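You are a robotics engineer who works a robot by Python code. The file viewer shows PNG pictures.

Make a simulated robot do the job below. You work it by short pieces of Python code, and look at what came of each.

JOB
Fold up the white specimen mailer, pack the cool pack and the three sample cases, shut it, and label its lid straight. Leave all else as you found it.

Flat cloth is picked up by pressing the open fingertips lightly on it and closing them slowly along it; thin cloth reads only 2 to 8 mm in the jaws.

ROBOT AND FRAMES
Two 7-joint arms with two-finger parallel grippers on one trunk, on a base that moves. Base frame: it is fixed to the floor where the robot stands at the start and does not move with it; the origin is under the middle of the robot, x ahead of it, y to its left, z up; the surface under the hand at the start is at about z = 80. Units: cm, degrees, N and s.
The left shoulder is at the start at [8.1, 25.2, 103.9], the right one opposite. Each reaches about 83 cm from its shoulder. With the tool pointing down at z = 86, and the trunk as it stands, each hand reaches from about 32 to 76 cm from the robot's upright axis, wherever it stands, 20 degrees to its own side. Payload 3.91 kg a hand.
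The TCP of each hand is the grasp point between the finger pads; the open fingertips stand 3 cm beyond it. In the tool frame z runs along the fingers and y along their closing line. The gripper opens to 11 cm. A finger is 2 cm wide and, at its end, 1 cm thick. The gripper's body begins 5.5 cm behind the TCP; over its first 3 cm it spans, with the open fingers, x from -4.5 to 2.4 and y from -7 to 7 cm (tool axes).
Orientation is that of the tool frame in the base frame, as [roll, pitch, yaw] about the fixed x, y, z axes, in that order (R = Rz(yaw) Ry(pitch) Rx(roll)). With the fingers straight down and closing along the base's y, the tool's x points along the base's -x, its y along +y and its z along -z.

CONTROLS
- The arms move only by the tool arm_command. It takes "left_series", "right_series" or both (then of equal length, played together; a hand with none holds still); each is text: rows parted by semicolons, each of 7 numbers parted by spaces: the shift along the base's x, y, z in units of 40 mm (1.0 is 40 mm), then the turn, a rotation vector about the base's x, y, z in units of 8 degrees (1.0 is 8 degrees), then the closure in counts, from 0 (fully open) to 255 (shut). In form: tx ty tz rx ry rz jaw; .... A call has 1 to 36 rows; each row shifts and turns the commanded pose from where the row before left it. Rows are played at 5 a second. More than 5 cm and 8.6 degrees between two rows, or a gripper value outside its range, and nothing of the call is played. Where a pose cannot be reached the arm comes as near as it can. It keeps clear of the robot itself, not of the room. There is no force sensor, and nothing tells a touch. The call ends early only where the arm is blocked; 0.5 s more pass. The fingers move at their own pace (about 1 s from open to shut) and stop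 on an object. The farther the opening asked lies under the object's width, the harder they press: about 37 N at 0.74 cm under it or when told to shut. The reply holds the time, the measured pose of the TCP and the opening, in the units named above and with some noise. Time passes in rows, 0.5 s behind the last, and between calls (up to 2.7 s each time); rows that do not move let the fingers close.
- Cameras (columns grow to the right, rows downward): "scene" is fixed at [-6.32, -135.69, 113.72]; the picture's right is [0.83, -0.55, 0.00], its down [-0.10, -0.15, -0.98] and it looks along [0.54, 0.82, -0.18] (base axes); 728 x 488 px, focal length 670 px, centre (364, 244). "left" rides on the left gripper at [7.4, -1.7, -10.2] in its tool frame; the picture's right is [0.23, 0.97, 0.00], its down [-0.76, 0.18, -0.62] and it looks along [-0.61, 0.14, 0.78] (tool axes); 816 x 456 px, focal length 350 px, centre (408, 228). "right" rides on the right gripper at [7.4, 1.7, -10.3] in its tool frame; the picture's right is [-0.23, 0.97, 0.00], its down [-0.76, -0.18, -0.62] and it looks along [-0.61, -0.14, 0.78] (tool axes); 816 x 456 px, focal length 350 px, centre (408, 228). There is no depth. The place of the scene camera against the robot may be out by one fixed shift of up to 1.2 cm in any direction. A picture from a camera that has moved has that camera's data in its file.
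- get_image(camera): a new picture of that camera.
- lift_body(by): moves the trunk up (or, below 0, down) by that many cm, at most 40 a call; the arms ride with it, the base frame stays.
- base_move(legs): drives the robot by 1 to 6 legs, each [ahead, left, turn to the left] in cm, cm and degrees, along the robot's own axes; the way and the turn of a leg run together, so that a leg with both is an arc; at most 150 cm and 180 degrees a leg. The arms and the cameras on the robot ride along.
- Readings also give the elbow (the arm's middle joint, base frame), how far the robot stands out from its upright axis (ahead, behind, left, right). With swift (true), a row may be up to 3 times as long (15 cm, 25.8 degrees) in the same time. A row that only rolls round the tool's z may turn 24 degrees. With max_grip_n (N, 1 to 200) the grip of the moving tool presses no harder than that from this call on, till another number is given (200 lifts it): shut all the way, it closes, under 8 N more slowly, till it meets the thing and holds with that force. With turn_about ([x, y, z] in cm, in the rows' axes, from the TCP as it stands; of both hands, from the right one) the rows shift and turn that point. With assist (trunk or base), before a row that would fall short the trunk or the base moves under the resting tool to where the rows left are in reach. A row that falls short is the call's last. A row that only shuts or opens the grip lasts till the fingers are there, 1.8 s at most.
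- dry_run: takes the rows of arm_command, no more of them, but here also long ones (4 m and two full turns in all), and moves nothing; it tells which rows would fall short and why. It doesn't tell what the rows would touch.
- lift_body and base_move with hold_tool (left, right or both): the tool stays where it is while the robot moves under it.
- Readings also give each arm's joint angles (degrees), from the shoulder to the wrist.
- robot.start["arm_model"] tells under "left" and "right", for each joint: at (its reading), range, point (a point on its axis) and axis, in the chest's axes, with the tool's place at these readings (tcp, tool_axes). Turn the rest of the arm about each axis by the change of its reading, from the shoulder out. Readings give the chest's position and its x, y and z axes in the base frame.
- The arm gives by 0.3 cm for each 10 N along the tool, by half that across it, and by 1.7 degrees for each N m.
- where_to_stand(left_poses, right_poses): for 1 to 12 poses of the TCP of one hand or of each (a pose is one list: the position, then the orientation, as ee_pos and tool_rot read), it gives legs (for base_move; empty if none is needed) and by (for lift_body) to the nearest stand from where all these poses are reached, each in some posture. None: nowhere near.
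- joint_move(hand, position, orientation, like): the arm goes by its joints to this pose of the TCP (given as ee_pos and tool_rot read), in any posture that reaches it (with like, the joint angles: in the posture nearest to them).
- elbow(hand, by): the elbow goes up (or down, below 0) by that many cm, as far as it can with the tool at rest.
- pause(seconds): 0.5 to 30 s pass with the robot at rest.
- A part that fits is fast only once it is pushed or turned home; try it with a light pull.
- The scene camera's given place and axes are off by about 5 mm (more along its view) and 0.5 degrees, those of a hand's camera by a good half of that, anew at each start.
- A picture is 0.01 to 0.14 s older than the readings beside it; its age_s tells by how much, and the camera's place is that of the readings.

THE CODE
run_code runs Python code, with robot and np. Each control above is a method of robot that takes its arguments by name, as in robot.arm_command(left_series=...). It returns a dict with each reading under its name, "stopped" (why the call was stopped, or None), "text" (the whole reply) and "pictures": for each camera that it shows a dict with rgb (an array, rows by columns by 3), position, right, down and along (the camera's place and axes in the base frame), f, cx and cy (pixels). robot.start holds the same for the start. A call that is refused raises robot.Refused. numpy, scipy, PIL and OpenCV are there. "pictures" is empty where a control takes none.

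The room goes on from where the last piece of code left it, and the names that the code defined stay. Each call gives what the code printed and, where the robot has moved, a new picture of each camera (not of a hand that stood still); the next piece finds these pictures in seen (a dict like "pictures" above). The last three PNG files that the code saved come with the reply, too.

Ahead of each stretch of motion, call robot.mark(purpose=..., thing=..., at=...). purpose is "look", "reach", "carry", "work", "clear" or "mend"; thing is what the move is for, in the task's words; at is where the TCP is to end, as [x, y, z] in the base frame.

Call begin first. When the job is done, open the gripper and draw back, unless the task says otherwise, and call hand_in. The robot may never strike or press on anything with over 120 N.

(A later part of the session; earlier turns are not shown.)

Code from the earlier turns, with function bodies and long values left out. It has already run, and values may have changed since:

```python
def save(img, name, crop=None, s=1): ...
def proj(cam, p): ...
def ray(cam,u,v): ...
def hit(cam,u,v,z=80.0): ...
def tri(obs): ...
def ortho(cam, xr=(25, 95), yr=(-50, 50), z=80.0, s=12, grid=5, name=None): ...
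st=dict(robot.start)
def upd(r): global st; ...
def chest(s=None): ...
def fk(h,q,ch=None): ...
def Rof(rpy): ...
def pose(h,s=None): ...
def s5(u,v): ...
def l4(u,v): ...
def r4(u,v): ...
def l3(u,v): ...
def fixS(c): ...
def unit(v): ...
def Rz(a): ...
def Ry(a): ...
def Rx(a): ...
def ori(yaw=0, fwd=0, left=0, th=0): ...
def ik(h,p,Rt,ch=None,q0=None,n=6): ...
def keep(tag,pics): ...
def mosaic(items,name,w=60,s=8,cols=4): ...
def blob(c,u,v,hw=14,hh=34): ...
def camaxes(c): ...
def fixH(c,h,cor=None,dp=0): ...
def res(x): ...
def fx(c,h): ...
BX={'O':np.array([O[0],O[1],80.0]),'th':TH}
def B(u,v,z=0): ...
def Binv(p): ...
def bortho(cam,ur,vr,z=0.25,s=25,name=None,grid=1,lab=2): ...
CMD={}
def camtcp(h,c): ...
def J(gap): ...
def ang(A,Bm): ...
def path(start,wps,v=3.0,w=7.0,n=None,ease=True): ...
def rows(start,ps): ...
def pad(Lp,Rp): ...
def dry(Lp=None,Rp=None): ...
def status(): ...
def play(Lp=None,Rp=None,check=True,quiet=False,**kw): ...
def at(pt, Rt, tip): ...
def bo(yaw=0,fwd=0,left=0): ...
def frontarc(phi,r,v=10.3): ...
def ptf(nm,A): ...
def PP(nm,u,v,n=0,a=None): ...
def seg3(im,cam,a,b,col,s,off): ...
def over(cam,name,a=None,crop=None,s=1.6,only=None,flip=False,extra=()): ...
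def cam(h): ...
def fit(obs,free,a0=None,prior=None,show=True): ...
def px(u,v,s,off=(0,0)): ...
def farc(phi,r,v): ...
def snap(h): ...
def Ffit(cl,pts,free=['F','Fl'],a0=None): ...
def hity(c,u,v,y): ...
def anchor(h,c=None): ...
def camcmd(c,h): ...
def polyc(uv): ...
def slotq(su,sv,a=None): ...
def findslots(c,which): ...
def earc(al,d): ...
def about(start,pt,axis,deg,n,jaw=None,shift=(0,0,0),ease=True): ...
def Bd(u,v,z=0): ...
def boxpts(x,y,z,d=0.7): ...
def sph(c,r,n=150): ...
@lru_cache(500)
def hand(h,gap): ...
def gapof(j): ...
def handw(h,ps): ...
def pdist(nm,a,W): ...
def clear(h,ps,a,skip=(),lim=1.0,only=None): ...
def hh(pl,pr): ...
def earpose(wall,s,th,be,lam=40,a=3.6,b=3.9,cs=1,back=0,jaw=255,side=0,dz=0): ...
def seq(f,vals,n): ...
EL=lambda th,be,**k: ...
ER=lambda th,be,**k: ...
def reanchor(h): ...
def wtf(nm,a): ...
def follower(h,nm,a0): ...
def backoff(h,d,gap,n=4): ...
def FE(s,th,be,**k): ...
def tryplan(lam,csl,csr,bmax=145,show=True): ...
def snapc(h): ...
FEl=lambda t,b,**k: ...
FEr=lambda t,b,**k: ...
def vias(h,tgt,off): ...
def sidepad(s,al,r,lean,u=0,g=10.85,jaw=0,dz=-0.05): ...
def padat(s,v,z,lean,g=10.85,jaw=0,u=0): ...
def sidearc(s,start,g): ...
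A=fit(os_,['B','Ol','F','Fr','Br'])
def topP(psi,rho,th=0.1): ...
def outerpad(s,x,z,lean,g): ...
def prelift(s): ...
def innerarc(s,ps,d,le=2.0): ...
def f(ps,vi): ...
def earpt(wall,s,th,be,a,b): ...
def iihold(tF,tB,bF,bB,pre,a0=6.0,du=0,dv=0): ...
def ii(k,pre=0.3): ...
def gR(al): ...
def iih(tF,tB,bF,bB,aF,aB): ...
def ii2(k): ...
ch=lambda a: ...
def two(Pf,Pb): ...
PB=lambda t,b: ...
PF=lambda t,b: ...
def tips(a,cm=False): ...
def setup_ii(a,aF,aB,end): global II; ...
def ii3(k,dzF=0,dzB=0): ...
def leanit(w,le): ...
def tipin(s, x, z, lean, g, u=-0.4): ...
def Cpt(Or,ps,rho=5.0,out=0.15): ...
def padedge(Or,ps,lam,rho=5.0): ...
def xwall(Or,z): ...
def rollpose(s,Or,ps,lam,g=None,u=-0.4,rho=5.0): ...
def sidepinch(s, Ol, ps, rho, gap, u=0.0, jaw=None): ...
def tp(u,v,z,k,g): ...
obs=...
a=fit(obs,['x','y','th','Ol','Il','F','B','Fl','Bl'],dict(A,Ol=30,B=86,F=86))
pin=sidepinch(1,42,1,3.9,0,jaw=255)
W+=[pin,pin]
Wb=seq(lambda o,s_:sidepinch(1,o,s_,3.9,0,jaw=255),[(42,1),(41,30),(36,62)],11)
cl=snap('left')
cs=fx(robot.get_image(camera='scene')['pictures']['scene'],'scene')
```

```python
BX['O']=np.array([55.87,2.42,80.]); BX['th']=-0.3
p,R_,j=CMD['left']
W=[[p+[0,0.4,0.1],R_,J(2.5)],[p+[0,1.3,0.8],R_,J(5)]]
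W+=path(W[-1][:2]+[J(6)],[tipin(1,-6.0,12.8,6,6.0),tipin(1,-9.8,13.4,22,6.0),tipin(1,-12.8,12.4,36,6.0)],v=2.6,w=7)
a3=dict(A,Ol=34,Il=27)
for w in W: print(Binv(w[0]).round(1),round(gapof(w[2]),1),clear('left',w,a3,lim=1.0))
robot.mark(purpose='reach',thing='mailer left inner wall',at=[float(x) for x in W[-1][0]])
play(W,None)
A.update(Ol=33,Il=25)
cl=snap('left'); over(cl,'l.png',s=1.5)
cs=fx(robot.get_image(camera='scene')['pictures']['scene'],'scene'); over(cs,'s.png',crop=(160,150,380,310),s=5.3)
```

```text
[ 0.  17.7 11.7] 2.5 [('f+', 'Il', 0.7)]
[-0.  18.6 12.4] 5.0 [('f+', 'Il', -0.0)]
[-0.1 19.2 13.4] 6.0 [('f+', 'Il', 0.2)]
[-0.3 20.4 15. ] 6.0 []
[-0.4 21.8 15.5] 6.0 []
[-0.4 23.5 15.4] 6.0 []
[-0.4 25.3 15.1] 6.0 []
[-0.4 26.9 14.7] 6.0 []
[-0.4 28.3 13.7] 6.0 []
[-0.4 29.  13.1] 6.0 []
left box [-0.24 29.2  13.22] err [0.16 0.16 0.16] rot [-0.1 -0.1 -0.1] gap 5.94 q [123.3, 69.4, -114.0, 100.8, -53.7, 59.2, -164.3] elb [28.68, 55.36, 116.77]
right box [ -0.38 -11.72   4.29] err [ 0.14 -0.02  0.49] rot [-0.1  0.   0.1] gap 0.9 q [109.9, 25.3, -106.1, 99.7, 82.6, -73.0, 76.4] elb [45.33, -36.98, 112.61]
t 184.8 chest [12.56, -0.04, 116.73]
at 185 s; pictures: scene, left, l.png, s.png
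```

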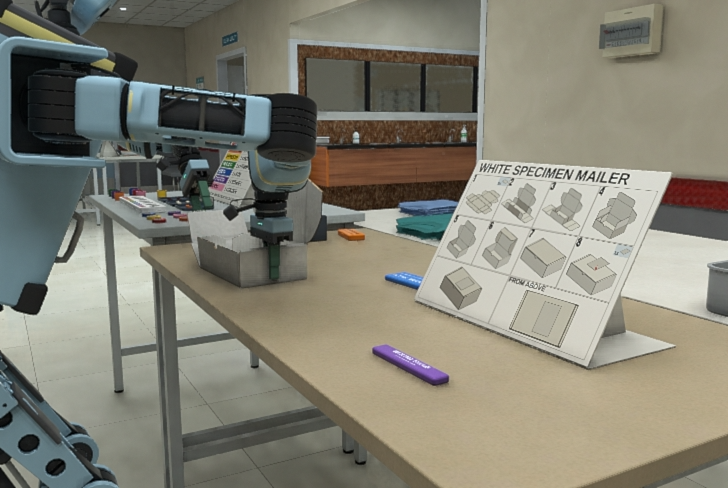

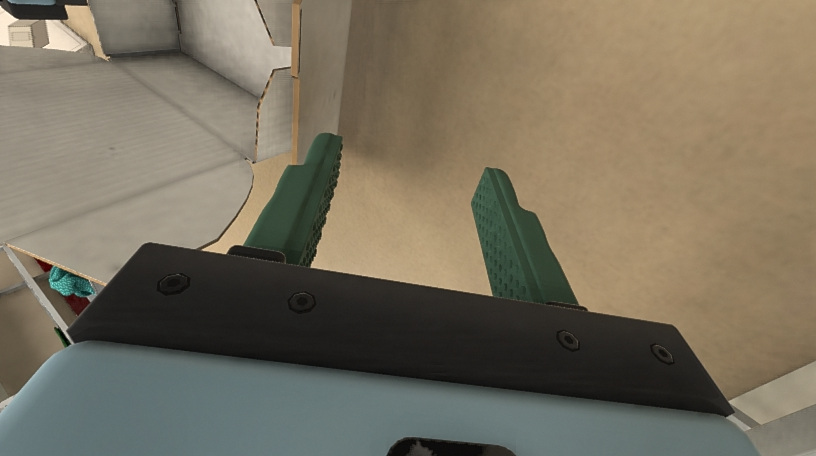

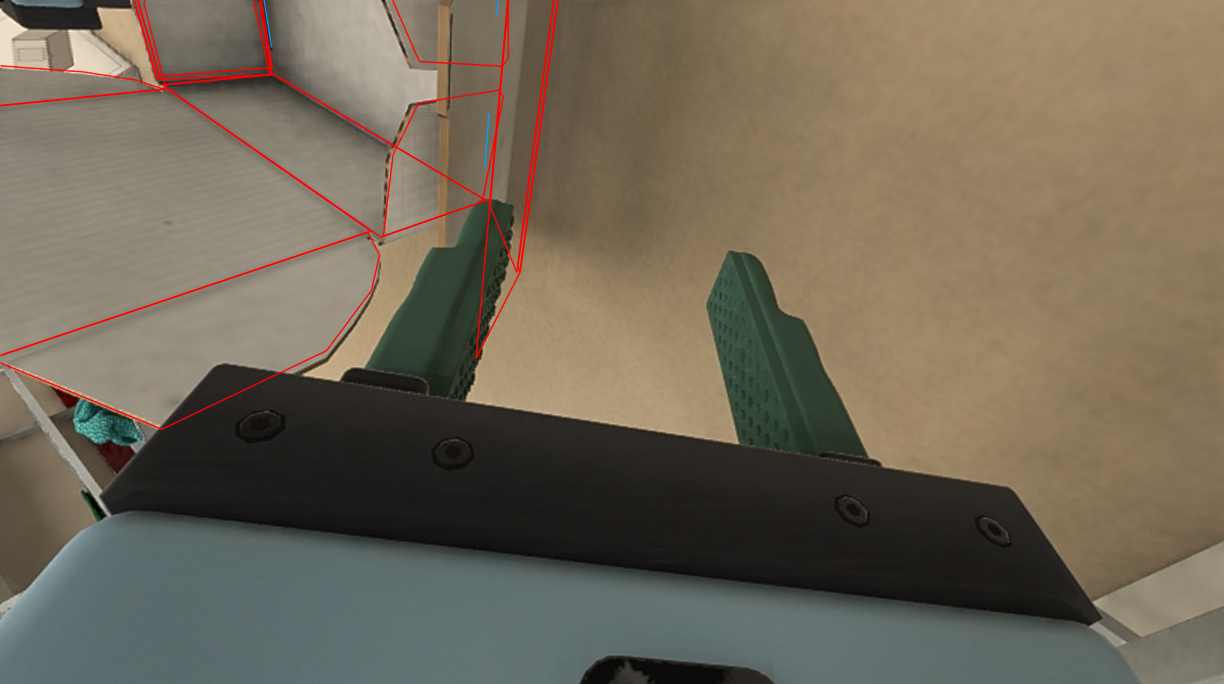

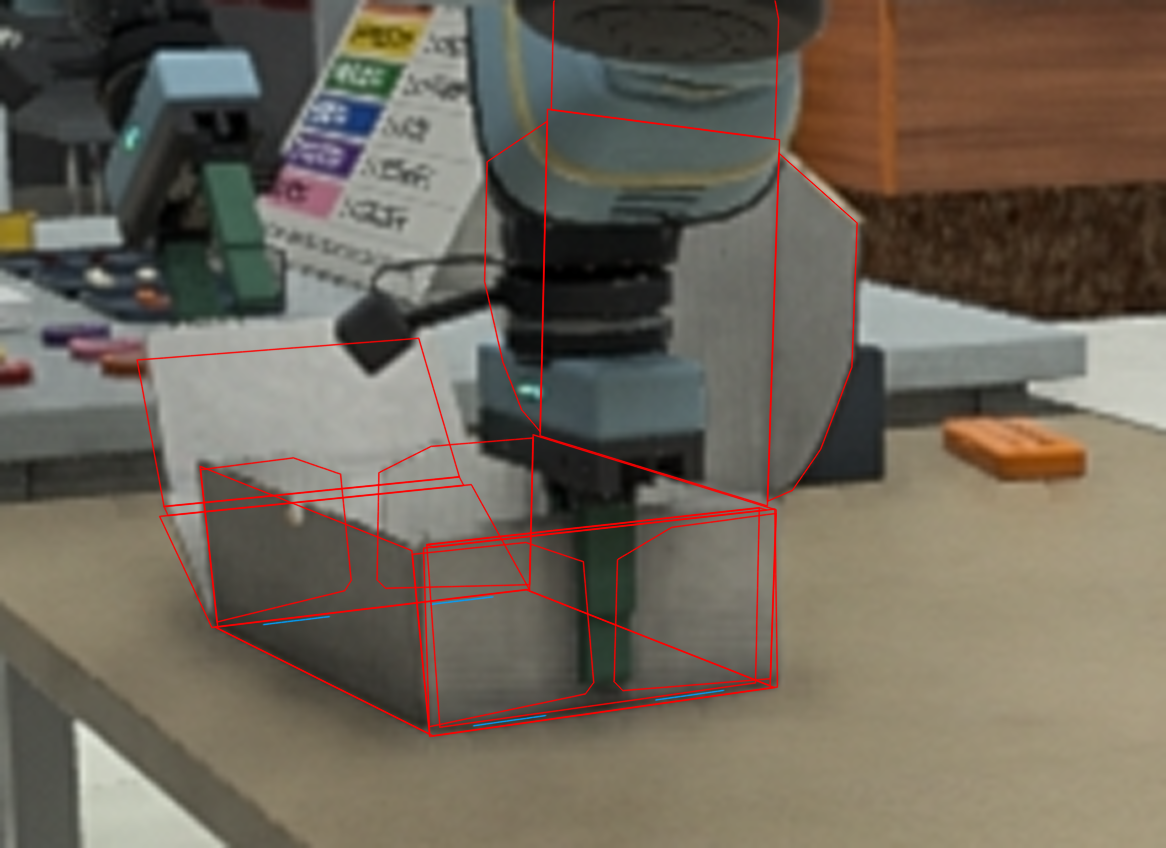

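```python
A.update(Ol=40,Il=25)
rho=4.8
TAB=[(40,27,38,6),(46,29,38,6),(53,32,38,6),(60,36,38,6),(66,41,38,6),(72,47,38,6),(77,53,38,6),(81.5,60,38,6),(85,68,38,6),(87.5,77,38,6),(88.5,87,35,6),(88.5,96,31,5.68),(88.5,106,26,5.3),(88.5,116,21,4.85)]
Wr=[rollpose(1,*t,rho=rho)[0] for t in TAB]; print(padedge(40,27,38,rho))
W=[tipin(1,-12.3,11.4,38,6),tipin(1,-11.0,9.8,38,6)]+Wr
for w in W[:3]: print(clear('left',w,A,lim=1.0))
print(hh(W[-1],CMD['right']),clear('left',W[-1],dict(A,Ol=88.5,Il=114),lim=1.5,skip=('Il','Ol','Fl','Bl','Sl')))
robot.mark(purpose='work',thing='mailer left inner wall',at=[float(x) for x in W[-1][0]])
play(W,None)
A.update(Ol=88.5,Il=114,Fl=89,Bl=89)
cl=snap('left'); over(cl,'l.png',s=1.5)
cs=fx(robot.get_image(camera='scene')['pictures']['scene'],'scene'); over(cs,'s.png',crop=(160,150,380,310),s=5.3)
```

```text
[-8.71032949  8.90891175]
[]
[]
[('f-', 'Il', -0.1)]
13.6 []
left box [-0.56 11.48  8.17] err [-0.16  0.23  0.02] rot [-0.3 -0.4  0.1] gap 4.86 q [128.1, 39.6, -124.5, 108.8, -76.1, 43.3, -121.8] elb [41.59, 44.27, 120.39]
right box [ -0.45 -11.69   4.13] err [0.07 0.01 0.33] rot [-0.2  0.   0.2] gap 0.91 q [110.6, 25.4, -105.9, 100.1, 82.7, -73.4, 76.6] elb [45.39, -37.06, 112.51]
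t 188.4 chest [12.8, 0.07, 116.28]
at 188 s; pictures: scene, left, l.png, s.png
```

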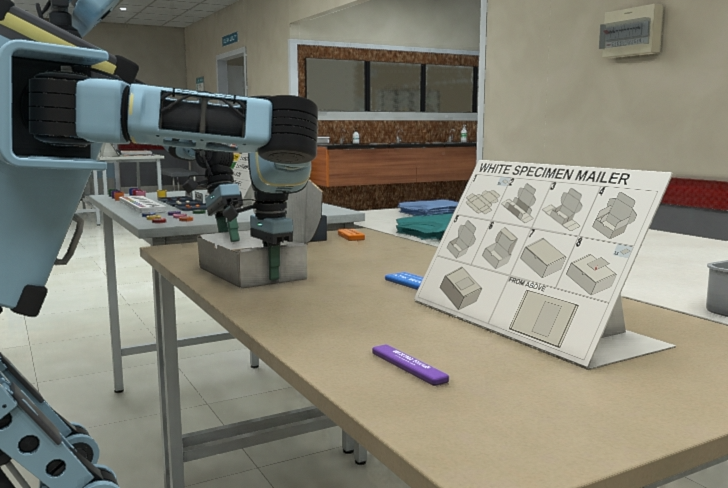

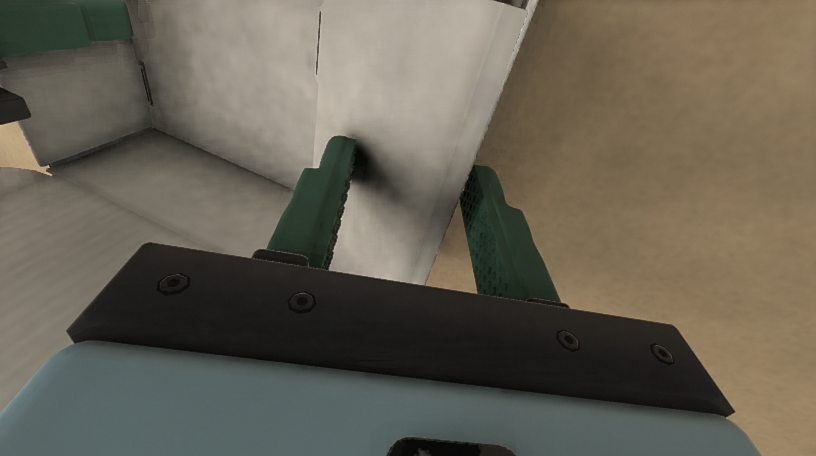

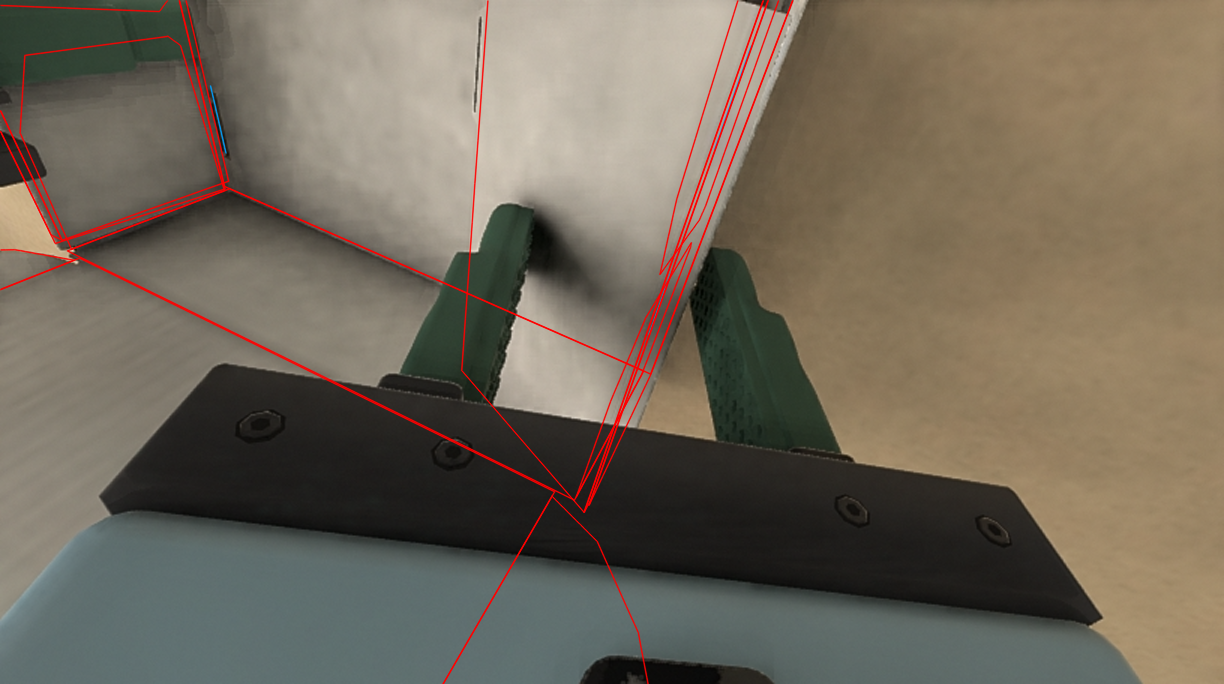

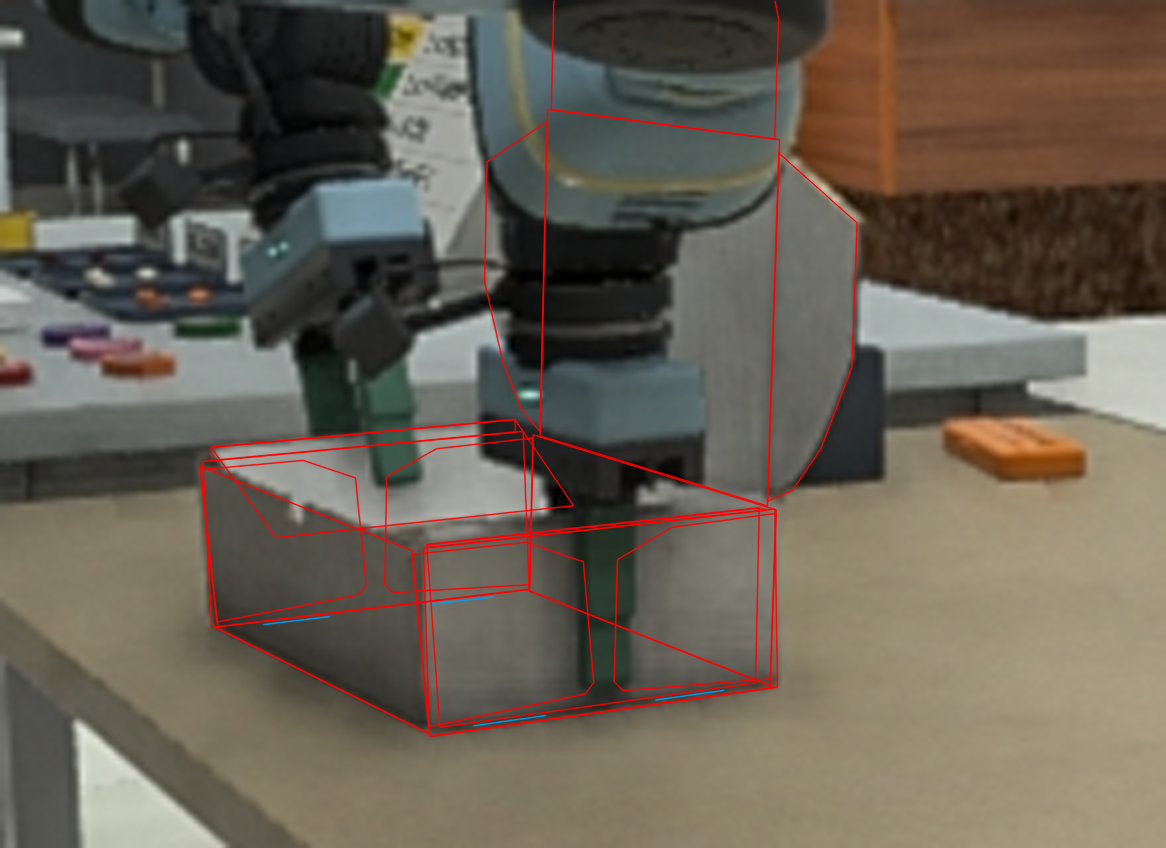

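```python
TAB=[(88.5,125,17,4.95),(88.7,134,13,5.15),(89,142,10,5.35),(89,150,7,5.5),(89,157,4,5.65),(89.5,163,2,5.75),(89.5,168,0,5.8)]
W=[]
for Or,ps,lam,rho in TAB:
    w,e,o,g=rollpose(1,Or,ps,lam,None,rho=rho); w,e,o,g=rollpose(1,Or,ps,lam,g+0.05,rho=rho); w[0]=w[0]+[0,-0.08,0]; W.append(w)
Rt=bo(0,0,0); sq=[at(B(-0.4,11.68,2.3),Rt,[0,0,3]),Rt,255]
W+=[[sq[0],Rt,J(0.8)],sq,sq]
print(hh(sq,CMD['right']),clear('left',sq,A,lim=1.5,skip=('Il','Ol','Fl','Bl','Sl')))
robot.mark(purpose='work',thing='mailer left inner wall',at=[float(x) for x in sq[0]])
r=play(W,None)
A.update(Ol=90,Sl=90,Il=90,Fl=90,Bl=90)
cl=snap('left'); save(cl,'l.png',crop=(220,0,570,300),s=3.3)
cs=fx(robot.get_image(camera='scene')['pictures']['scene'],'scene'); over(cs,'s.png',crop=(170,160,380,310),s=5.5)
```

```text
9.9 []
left box [-0.24 11.26  6.02] err [ 0.16 -0.42  0.72] rot [-1.8 -0.5 -0.1] gap 2.2 q [127.9, 28.2, -125.6, 105.4, -85.5, 57.1, -107.9] elb [44.87, 38.52, 120.21]
right box [ -0.45 -11.71   4.12] err [ 0.07 -0.01  0.32] rot [-0.2  0.   0.2] gap 0.9 q [110.6, 25.3, -105.8, 100.0, 82.7, -73.4, 76.5] elb [45.46, -36.91, 112.31]
t 190.6 chest [12.56, -0.1, 116.41]
at 191 s; pictures: scene, left, l.png, s.png
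```

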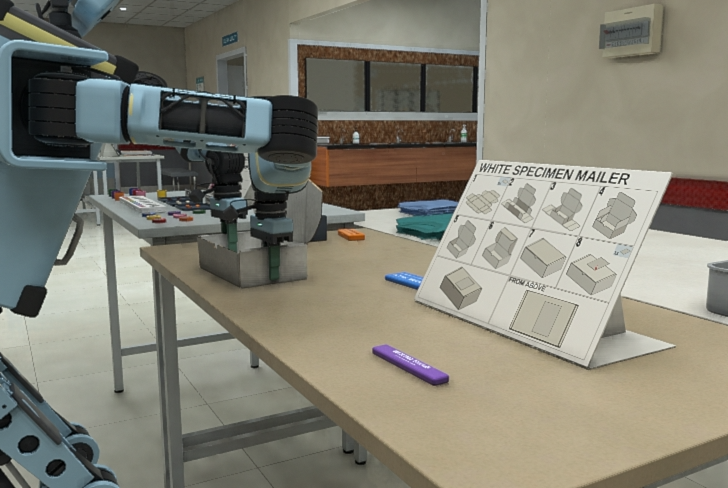

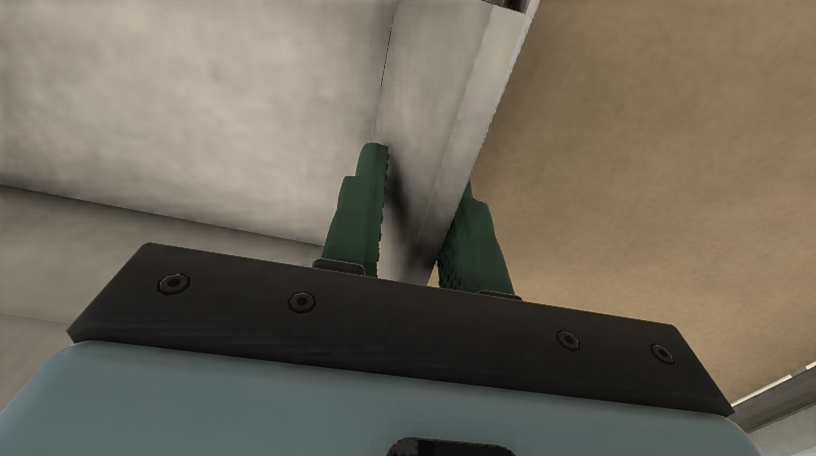

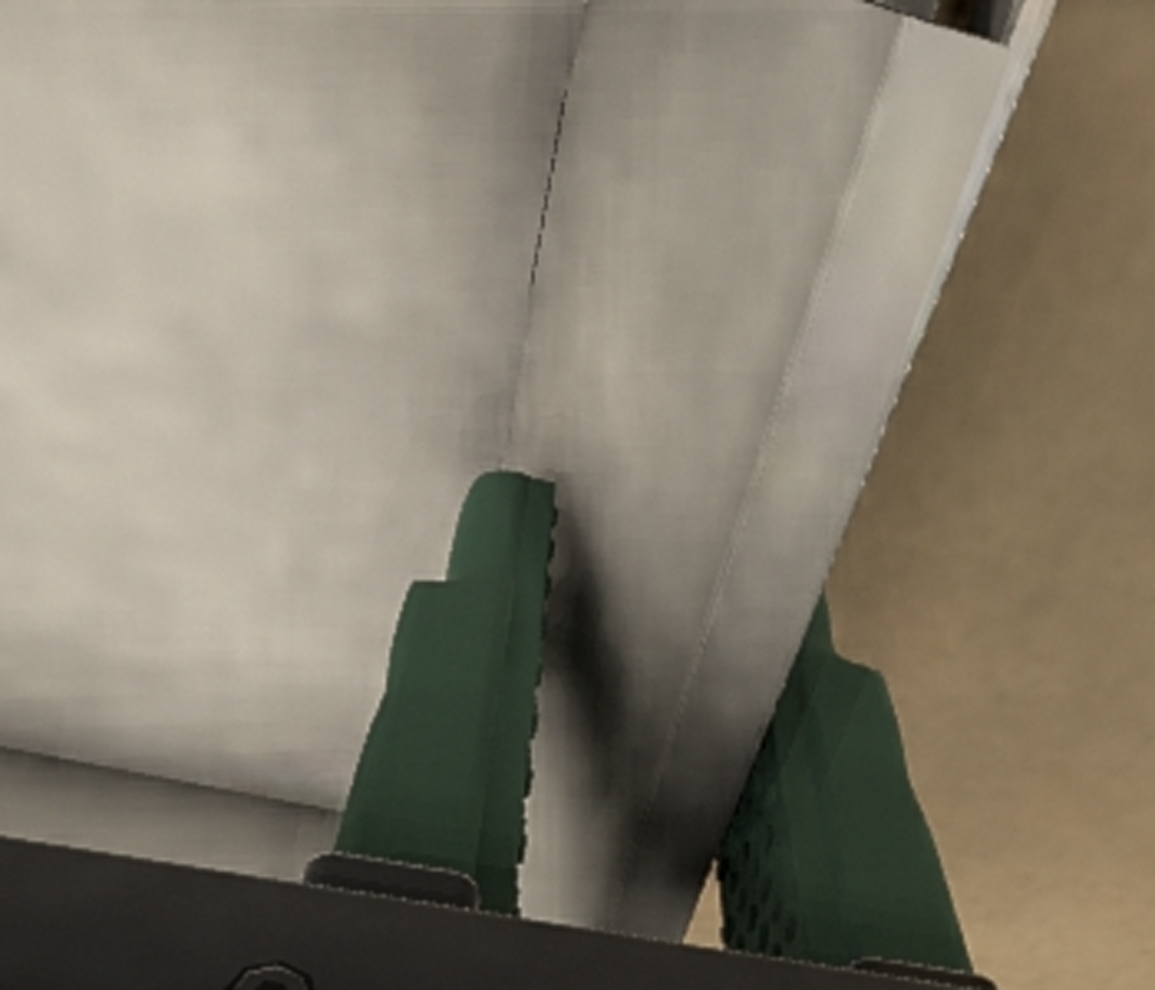

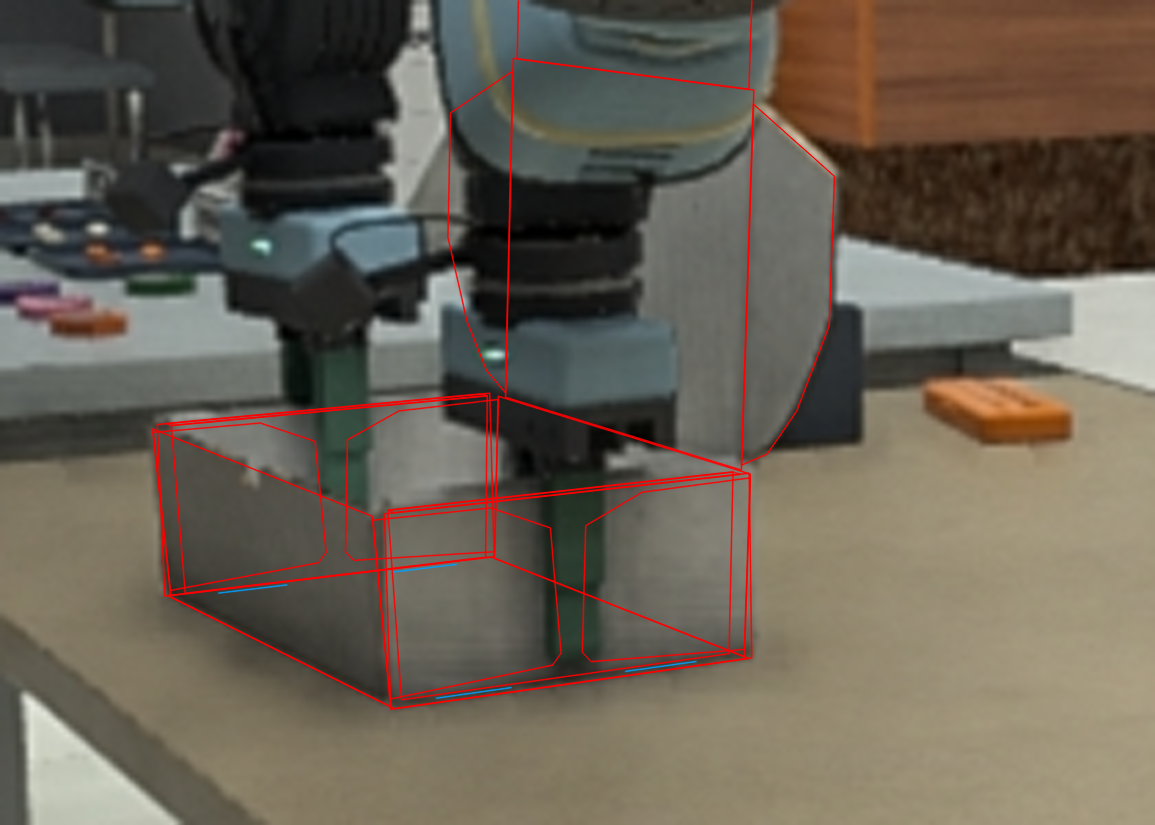

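```python
def sqp(s,v,z,lean,u=-0.4,jaw=255):
    Rt=bo(0,0,-s*lean); return [at(B(u,s*v,z),Rt,[0,0,3]),Rt,jaw]
W=[sqp(1,11.6,2.75,3),sqp(1,11.55,3.1,6),sqp(1,11.55,3.15,8),sqp(1,11.55,3.15,8)]
robot.mark(purpose='mend',thing='mailer left inner wall',at=[float(x) for x in W[-1][0]])
r=play(W,None)
cl=snap('left'); save(cl,'l.png',crop=(220,0,570,300),s=3.3)
cs=fx(robot.get_image(camera='scene')['pictures']['scene'],'scene'); over(cs,'s.png',crop=(170,160,380,310),s=5.5)
```

```text
left box [-0.34 11.93  6.11] err [ 0.06 -0.04 -0.01] rot [ 1.2 -0.1 -0.1] gap 1.36 q [127.0, 32.7, -124.4, 106.7, -85.1, 54.1, -111.4] elb [43.8, 41.06, 119.88]
right box [ -0.46 -11.66   4.12] err [0.06 0.04 0.32] rot [-0.2  0.   0.2] gap 0.9 q [110.6, 25.3, -105.8, 100.2, 82.7, -73.4, 76.7] elb [46.15, -37.16, 112.23]
t 191.6 chest [12.71, -0.12, 116.43]
at 192 s; pictures: scene, left, l.png, s.png
```

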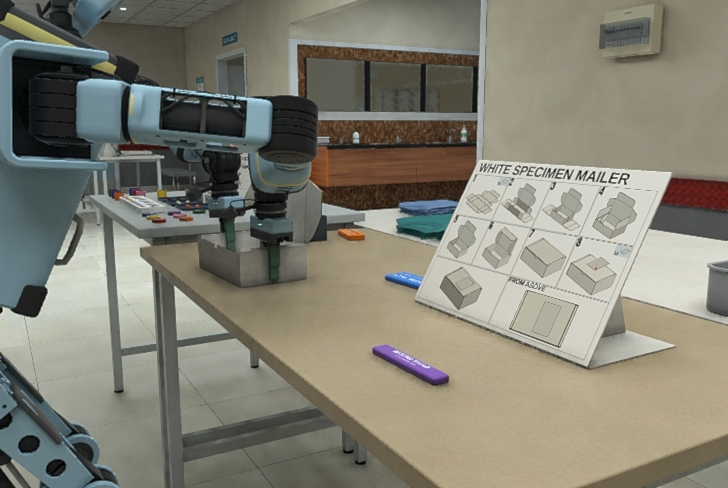

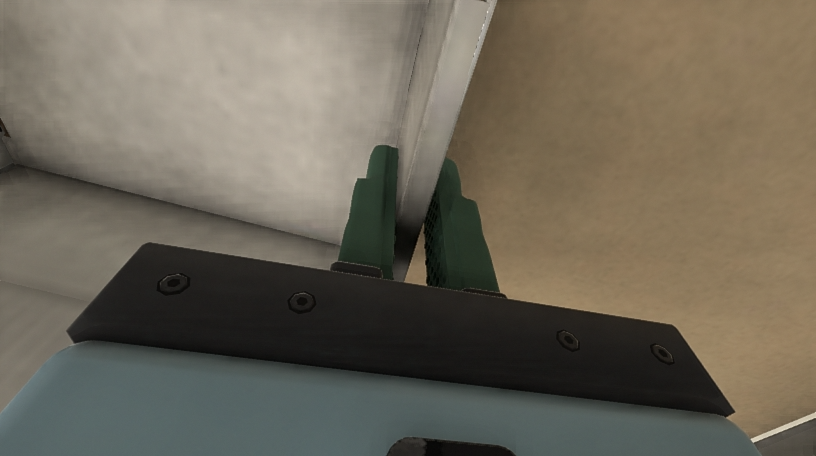

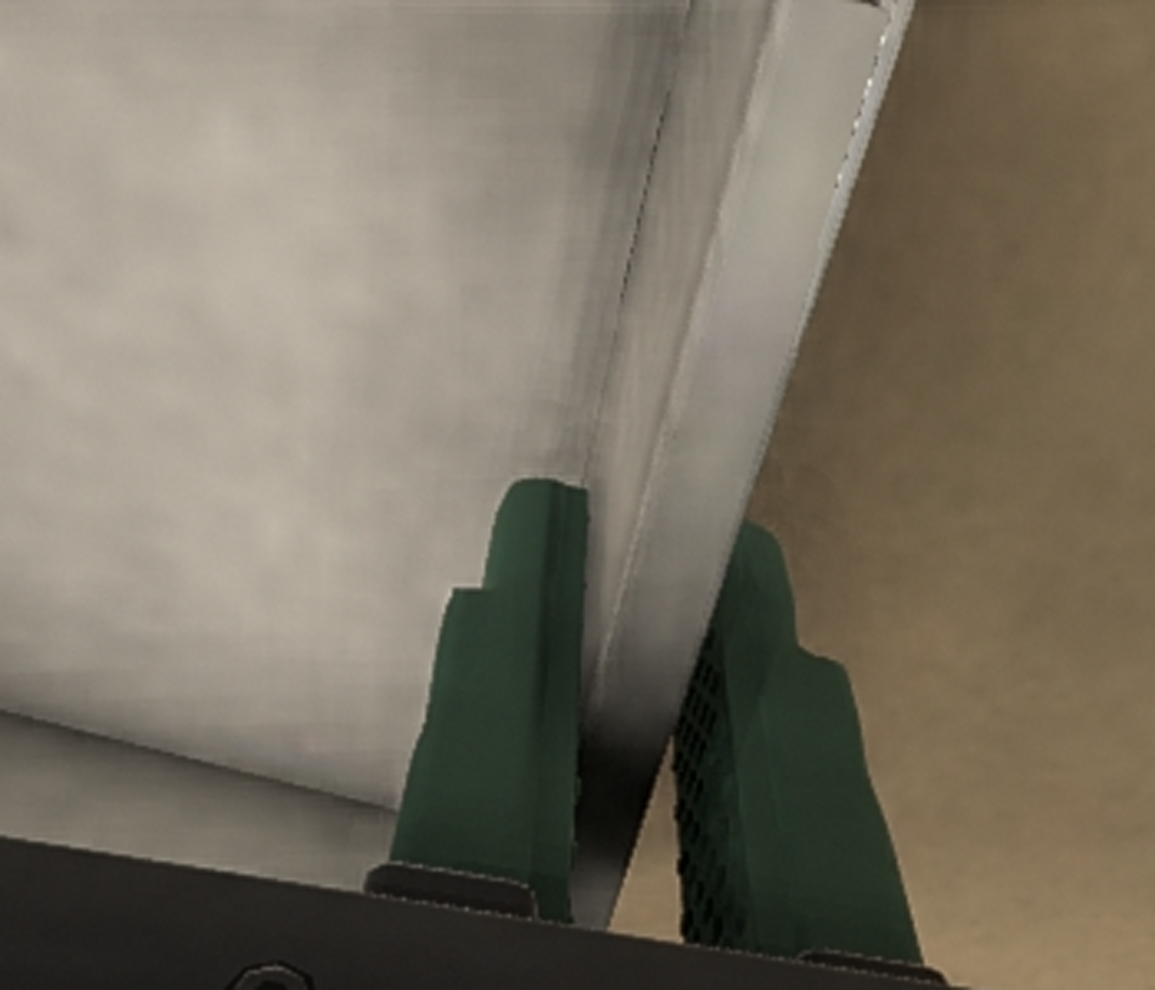

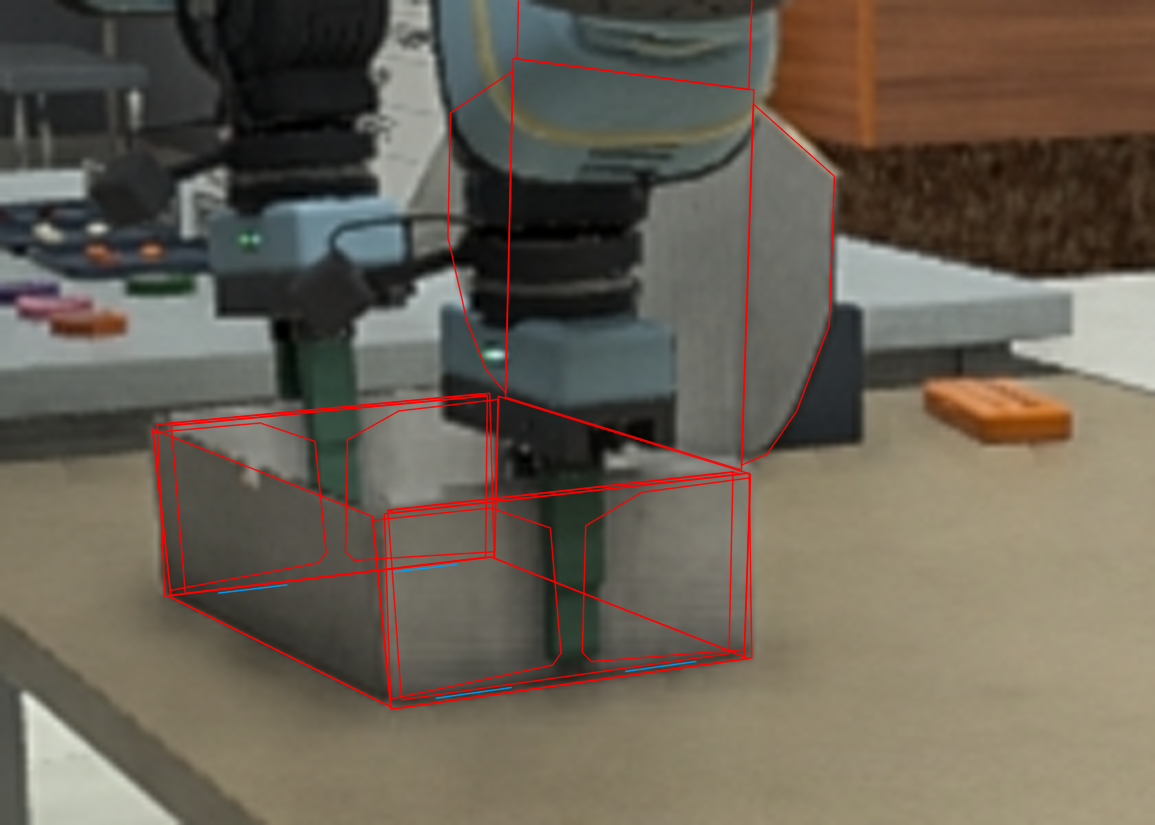

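```python
W=[sqp(1,11.62,3.1,4),sqp(1,11.68,3.05,0),sqp(1,11.68,3.05,0)]
robot.mark(purpose='work',thing='mailer left inner wall',at=[float(x) for x in sqp(1,11.68,1.2,0)[0]])
r=play(W,None)
cl=snap('left'); save(cl,'a.png',crop=(340,0,560,200),s=4.5)
if st['left_finger_gap']<1.05:
    play([sqp(1,11.68,z,0) for z in(2.9,2.3,1.7,1.2,1.2)],None,max_grip_n=14)
cl=snap('left'); save(cl,'l.png',crop=(340,0,560,200),s=4.5)
cs=fx(robot.get_image(camera='scene')['pictures']['scene'],'scene'); save(cs,'s.png',crop=(190,215,330,300),s=8)
```

```text
left box [-0.36 11.82  6.22] err [0.04 0.14 0.17] rot [-0.  -0.2 -0.1] gap 0.86 q [128.1, 28.1, -125.5, 105.4, -85.7, 59.1, -107.8] elb [44.81, 38.3, 120.88]
right box [ -0.46 -11.66   4.12] err [0.06 0.04 0.32] rot [-0.2  0.   0.2] gap 0.9 q [110.6, 25.4, -105.8, 100.2, 82.7, -73.4, 76.6] elb [46.15, -37.16, 112.23]
t 192.7 chest [12.69, -0.02, 116.4]
left box [-0.33 11.89  4.89] err [0.07 0.21 0.69] rot [-0.2 -0.4 -0.2] gap 0.92 q [126.4, 27.7, -125.8, 104.4, -87.2, 58.1, -107.7] elb [44.98, 38.26, 119.93]
right box [ -0.46 -11.67   4.11] err [0.06 0.03 0.31] rot [-0.2  0.   0.2] gap 0.9 q [110.6, 25.4, -105.8, 100.1, 82.7, -73.4, 76.5] elb [45.7, -37.32, 112.36]
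t 194.1 chest [12.61, 0.06, 116.32]
at 194 s; pictures: scene, left, a.png, l.png, s.png
```

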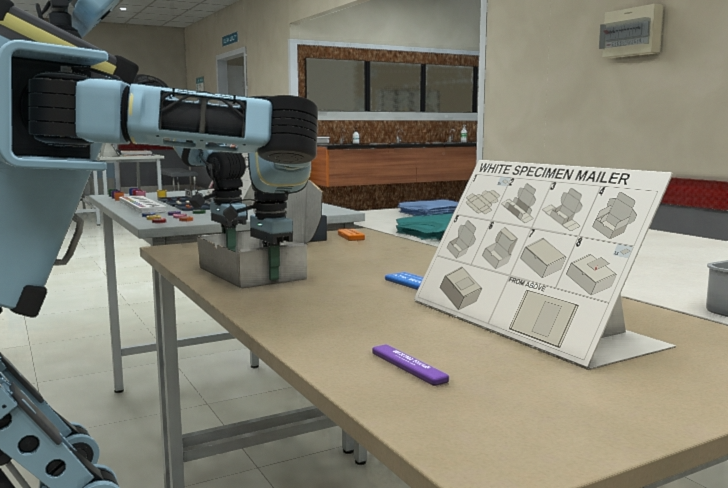

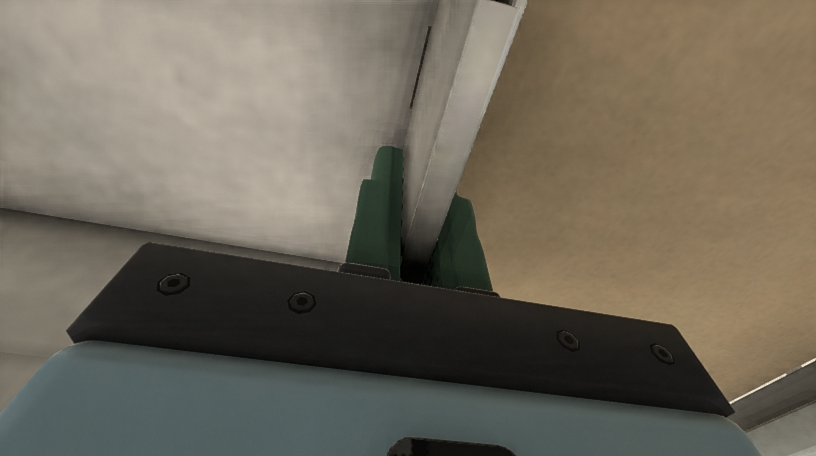

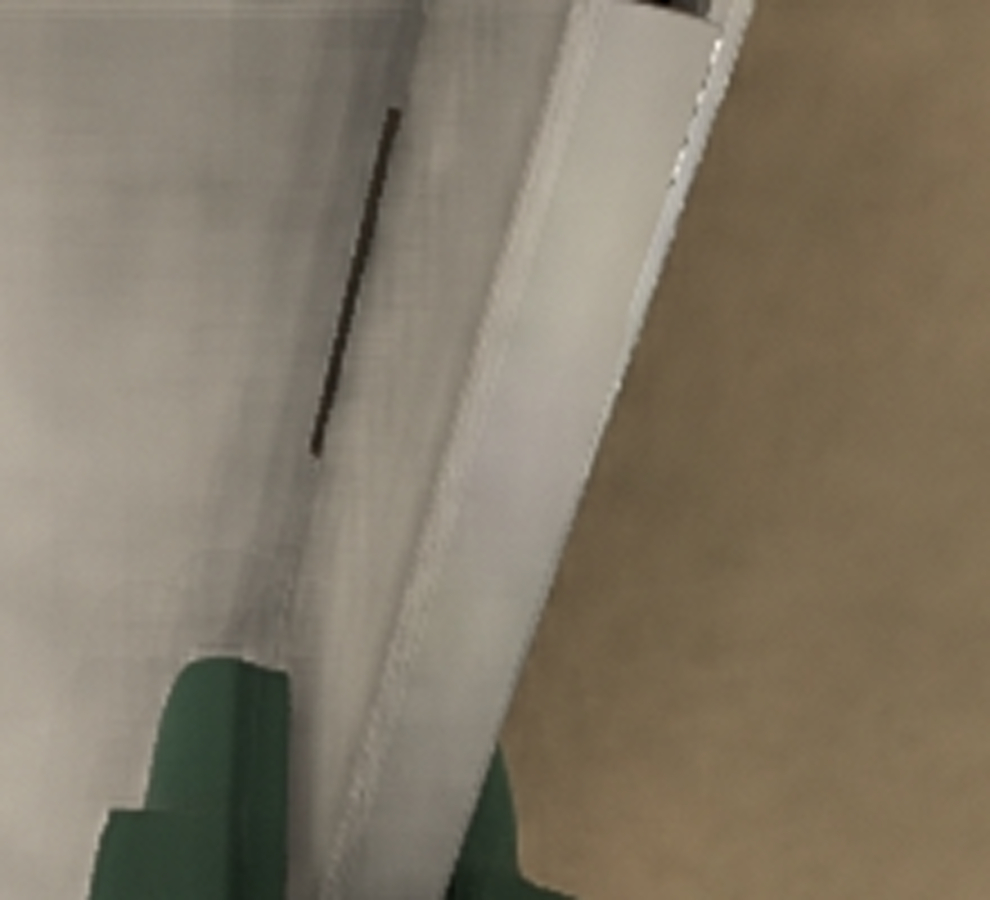

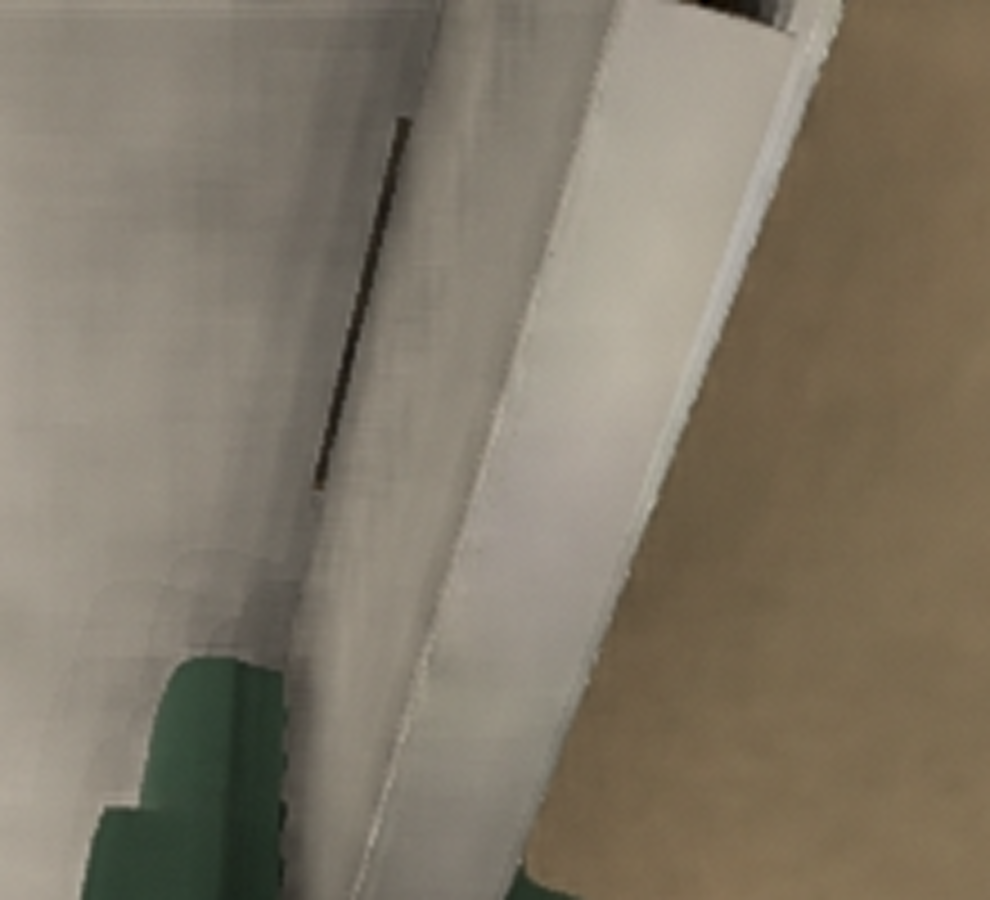

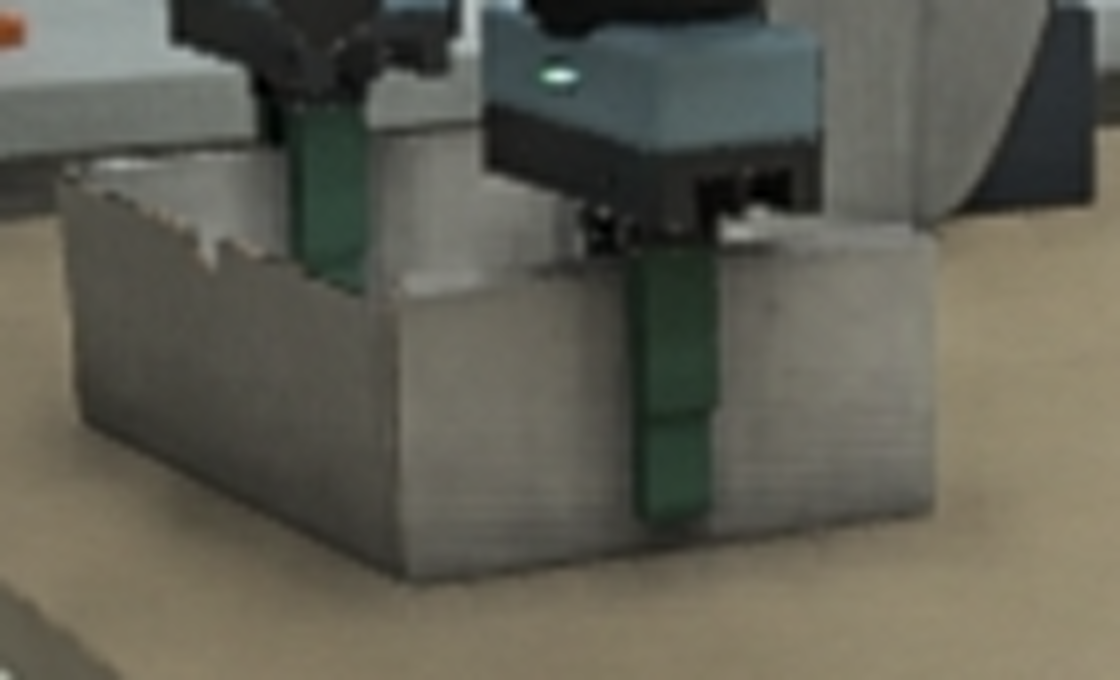

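```python
pl,Rl,_=CMD['left']; pr,Rr,_=CMD['right']
WL=[[pl+[0,0,0.55],Rl,J(1.6)],[pl+[0,-0.35,1.0],Rl,J(3.2)],[pl+[0,-0.5,1.6],Rl,J(3.2)]]
WR=[[pr+[0,0,0.35],Rr,J(1.6)],[pr+[0,0.45,0.9],Rr,J(3.2)],[pr+[0,0.6,1.6],Rr,J(3.2)]]
robot.mark(purpose='clear',thing='mailer side walls',at=[float(x) for x in WR[-1][0]])
play(WL,WR,max_grip_n=200)
cl=snap('left'); save(cl,'l.png',crop=(300,0,600,290),s=3.5)
cr=snap('right'); save(cr,'r.png',crop=(220,0,520,290),s=3.5)
cs=fx(robot.get_image(camera='scene')['pictures']['scene'],'scene'); save(cs,'s.png',crop=(190,215,330,300),s=8)
```

```text
left box [-0.29 11.33  5.86] err [0.11 0.15 0.06] rot [-0.1 -0.4 -0.2] gap 3.26 q [127.4, 27.5, -125.0, 105.2, -86.5, 59.0, -107.0] elb [44.95, 38.33, 120.28]
right box [ -0.43 -11.08   5.22] err [ 0.09  0.02 -0.18] rot [-0.2 -0.1  0.1] gap 3.23 q [111.5, 24.9, -104.9, 100.7, 83.5, -74.6, 77.4] elb [45.88, -36.63, 112.86]
t 195.2 chest [12.67, -0.1, 116.4]
at 195 s; pictures: scene, right, left, l.png, r.png, s.png
```

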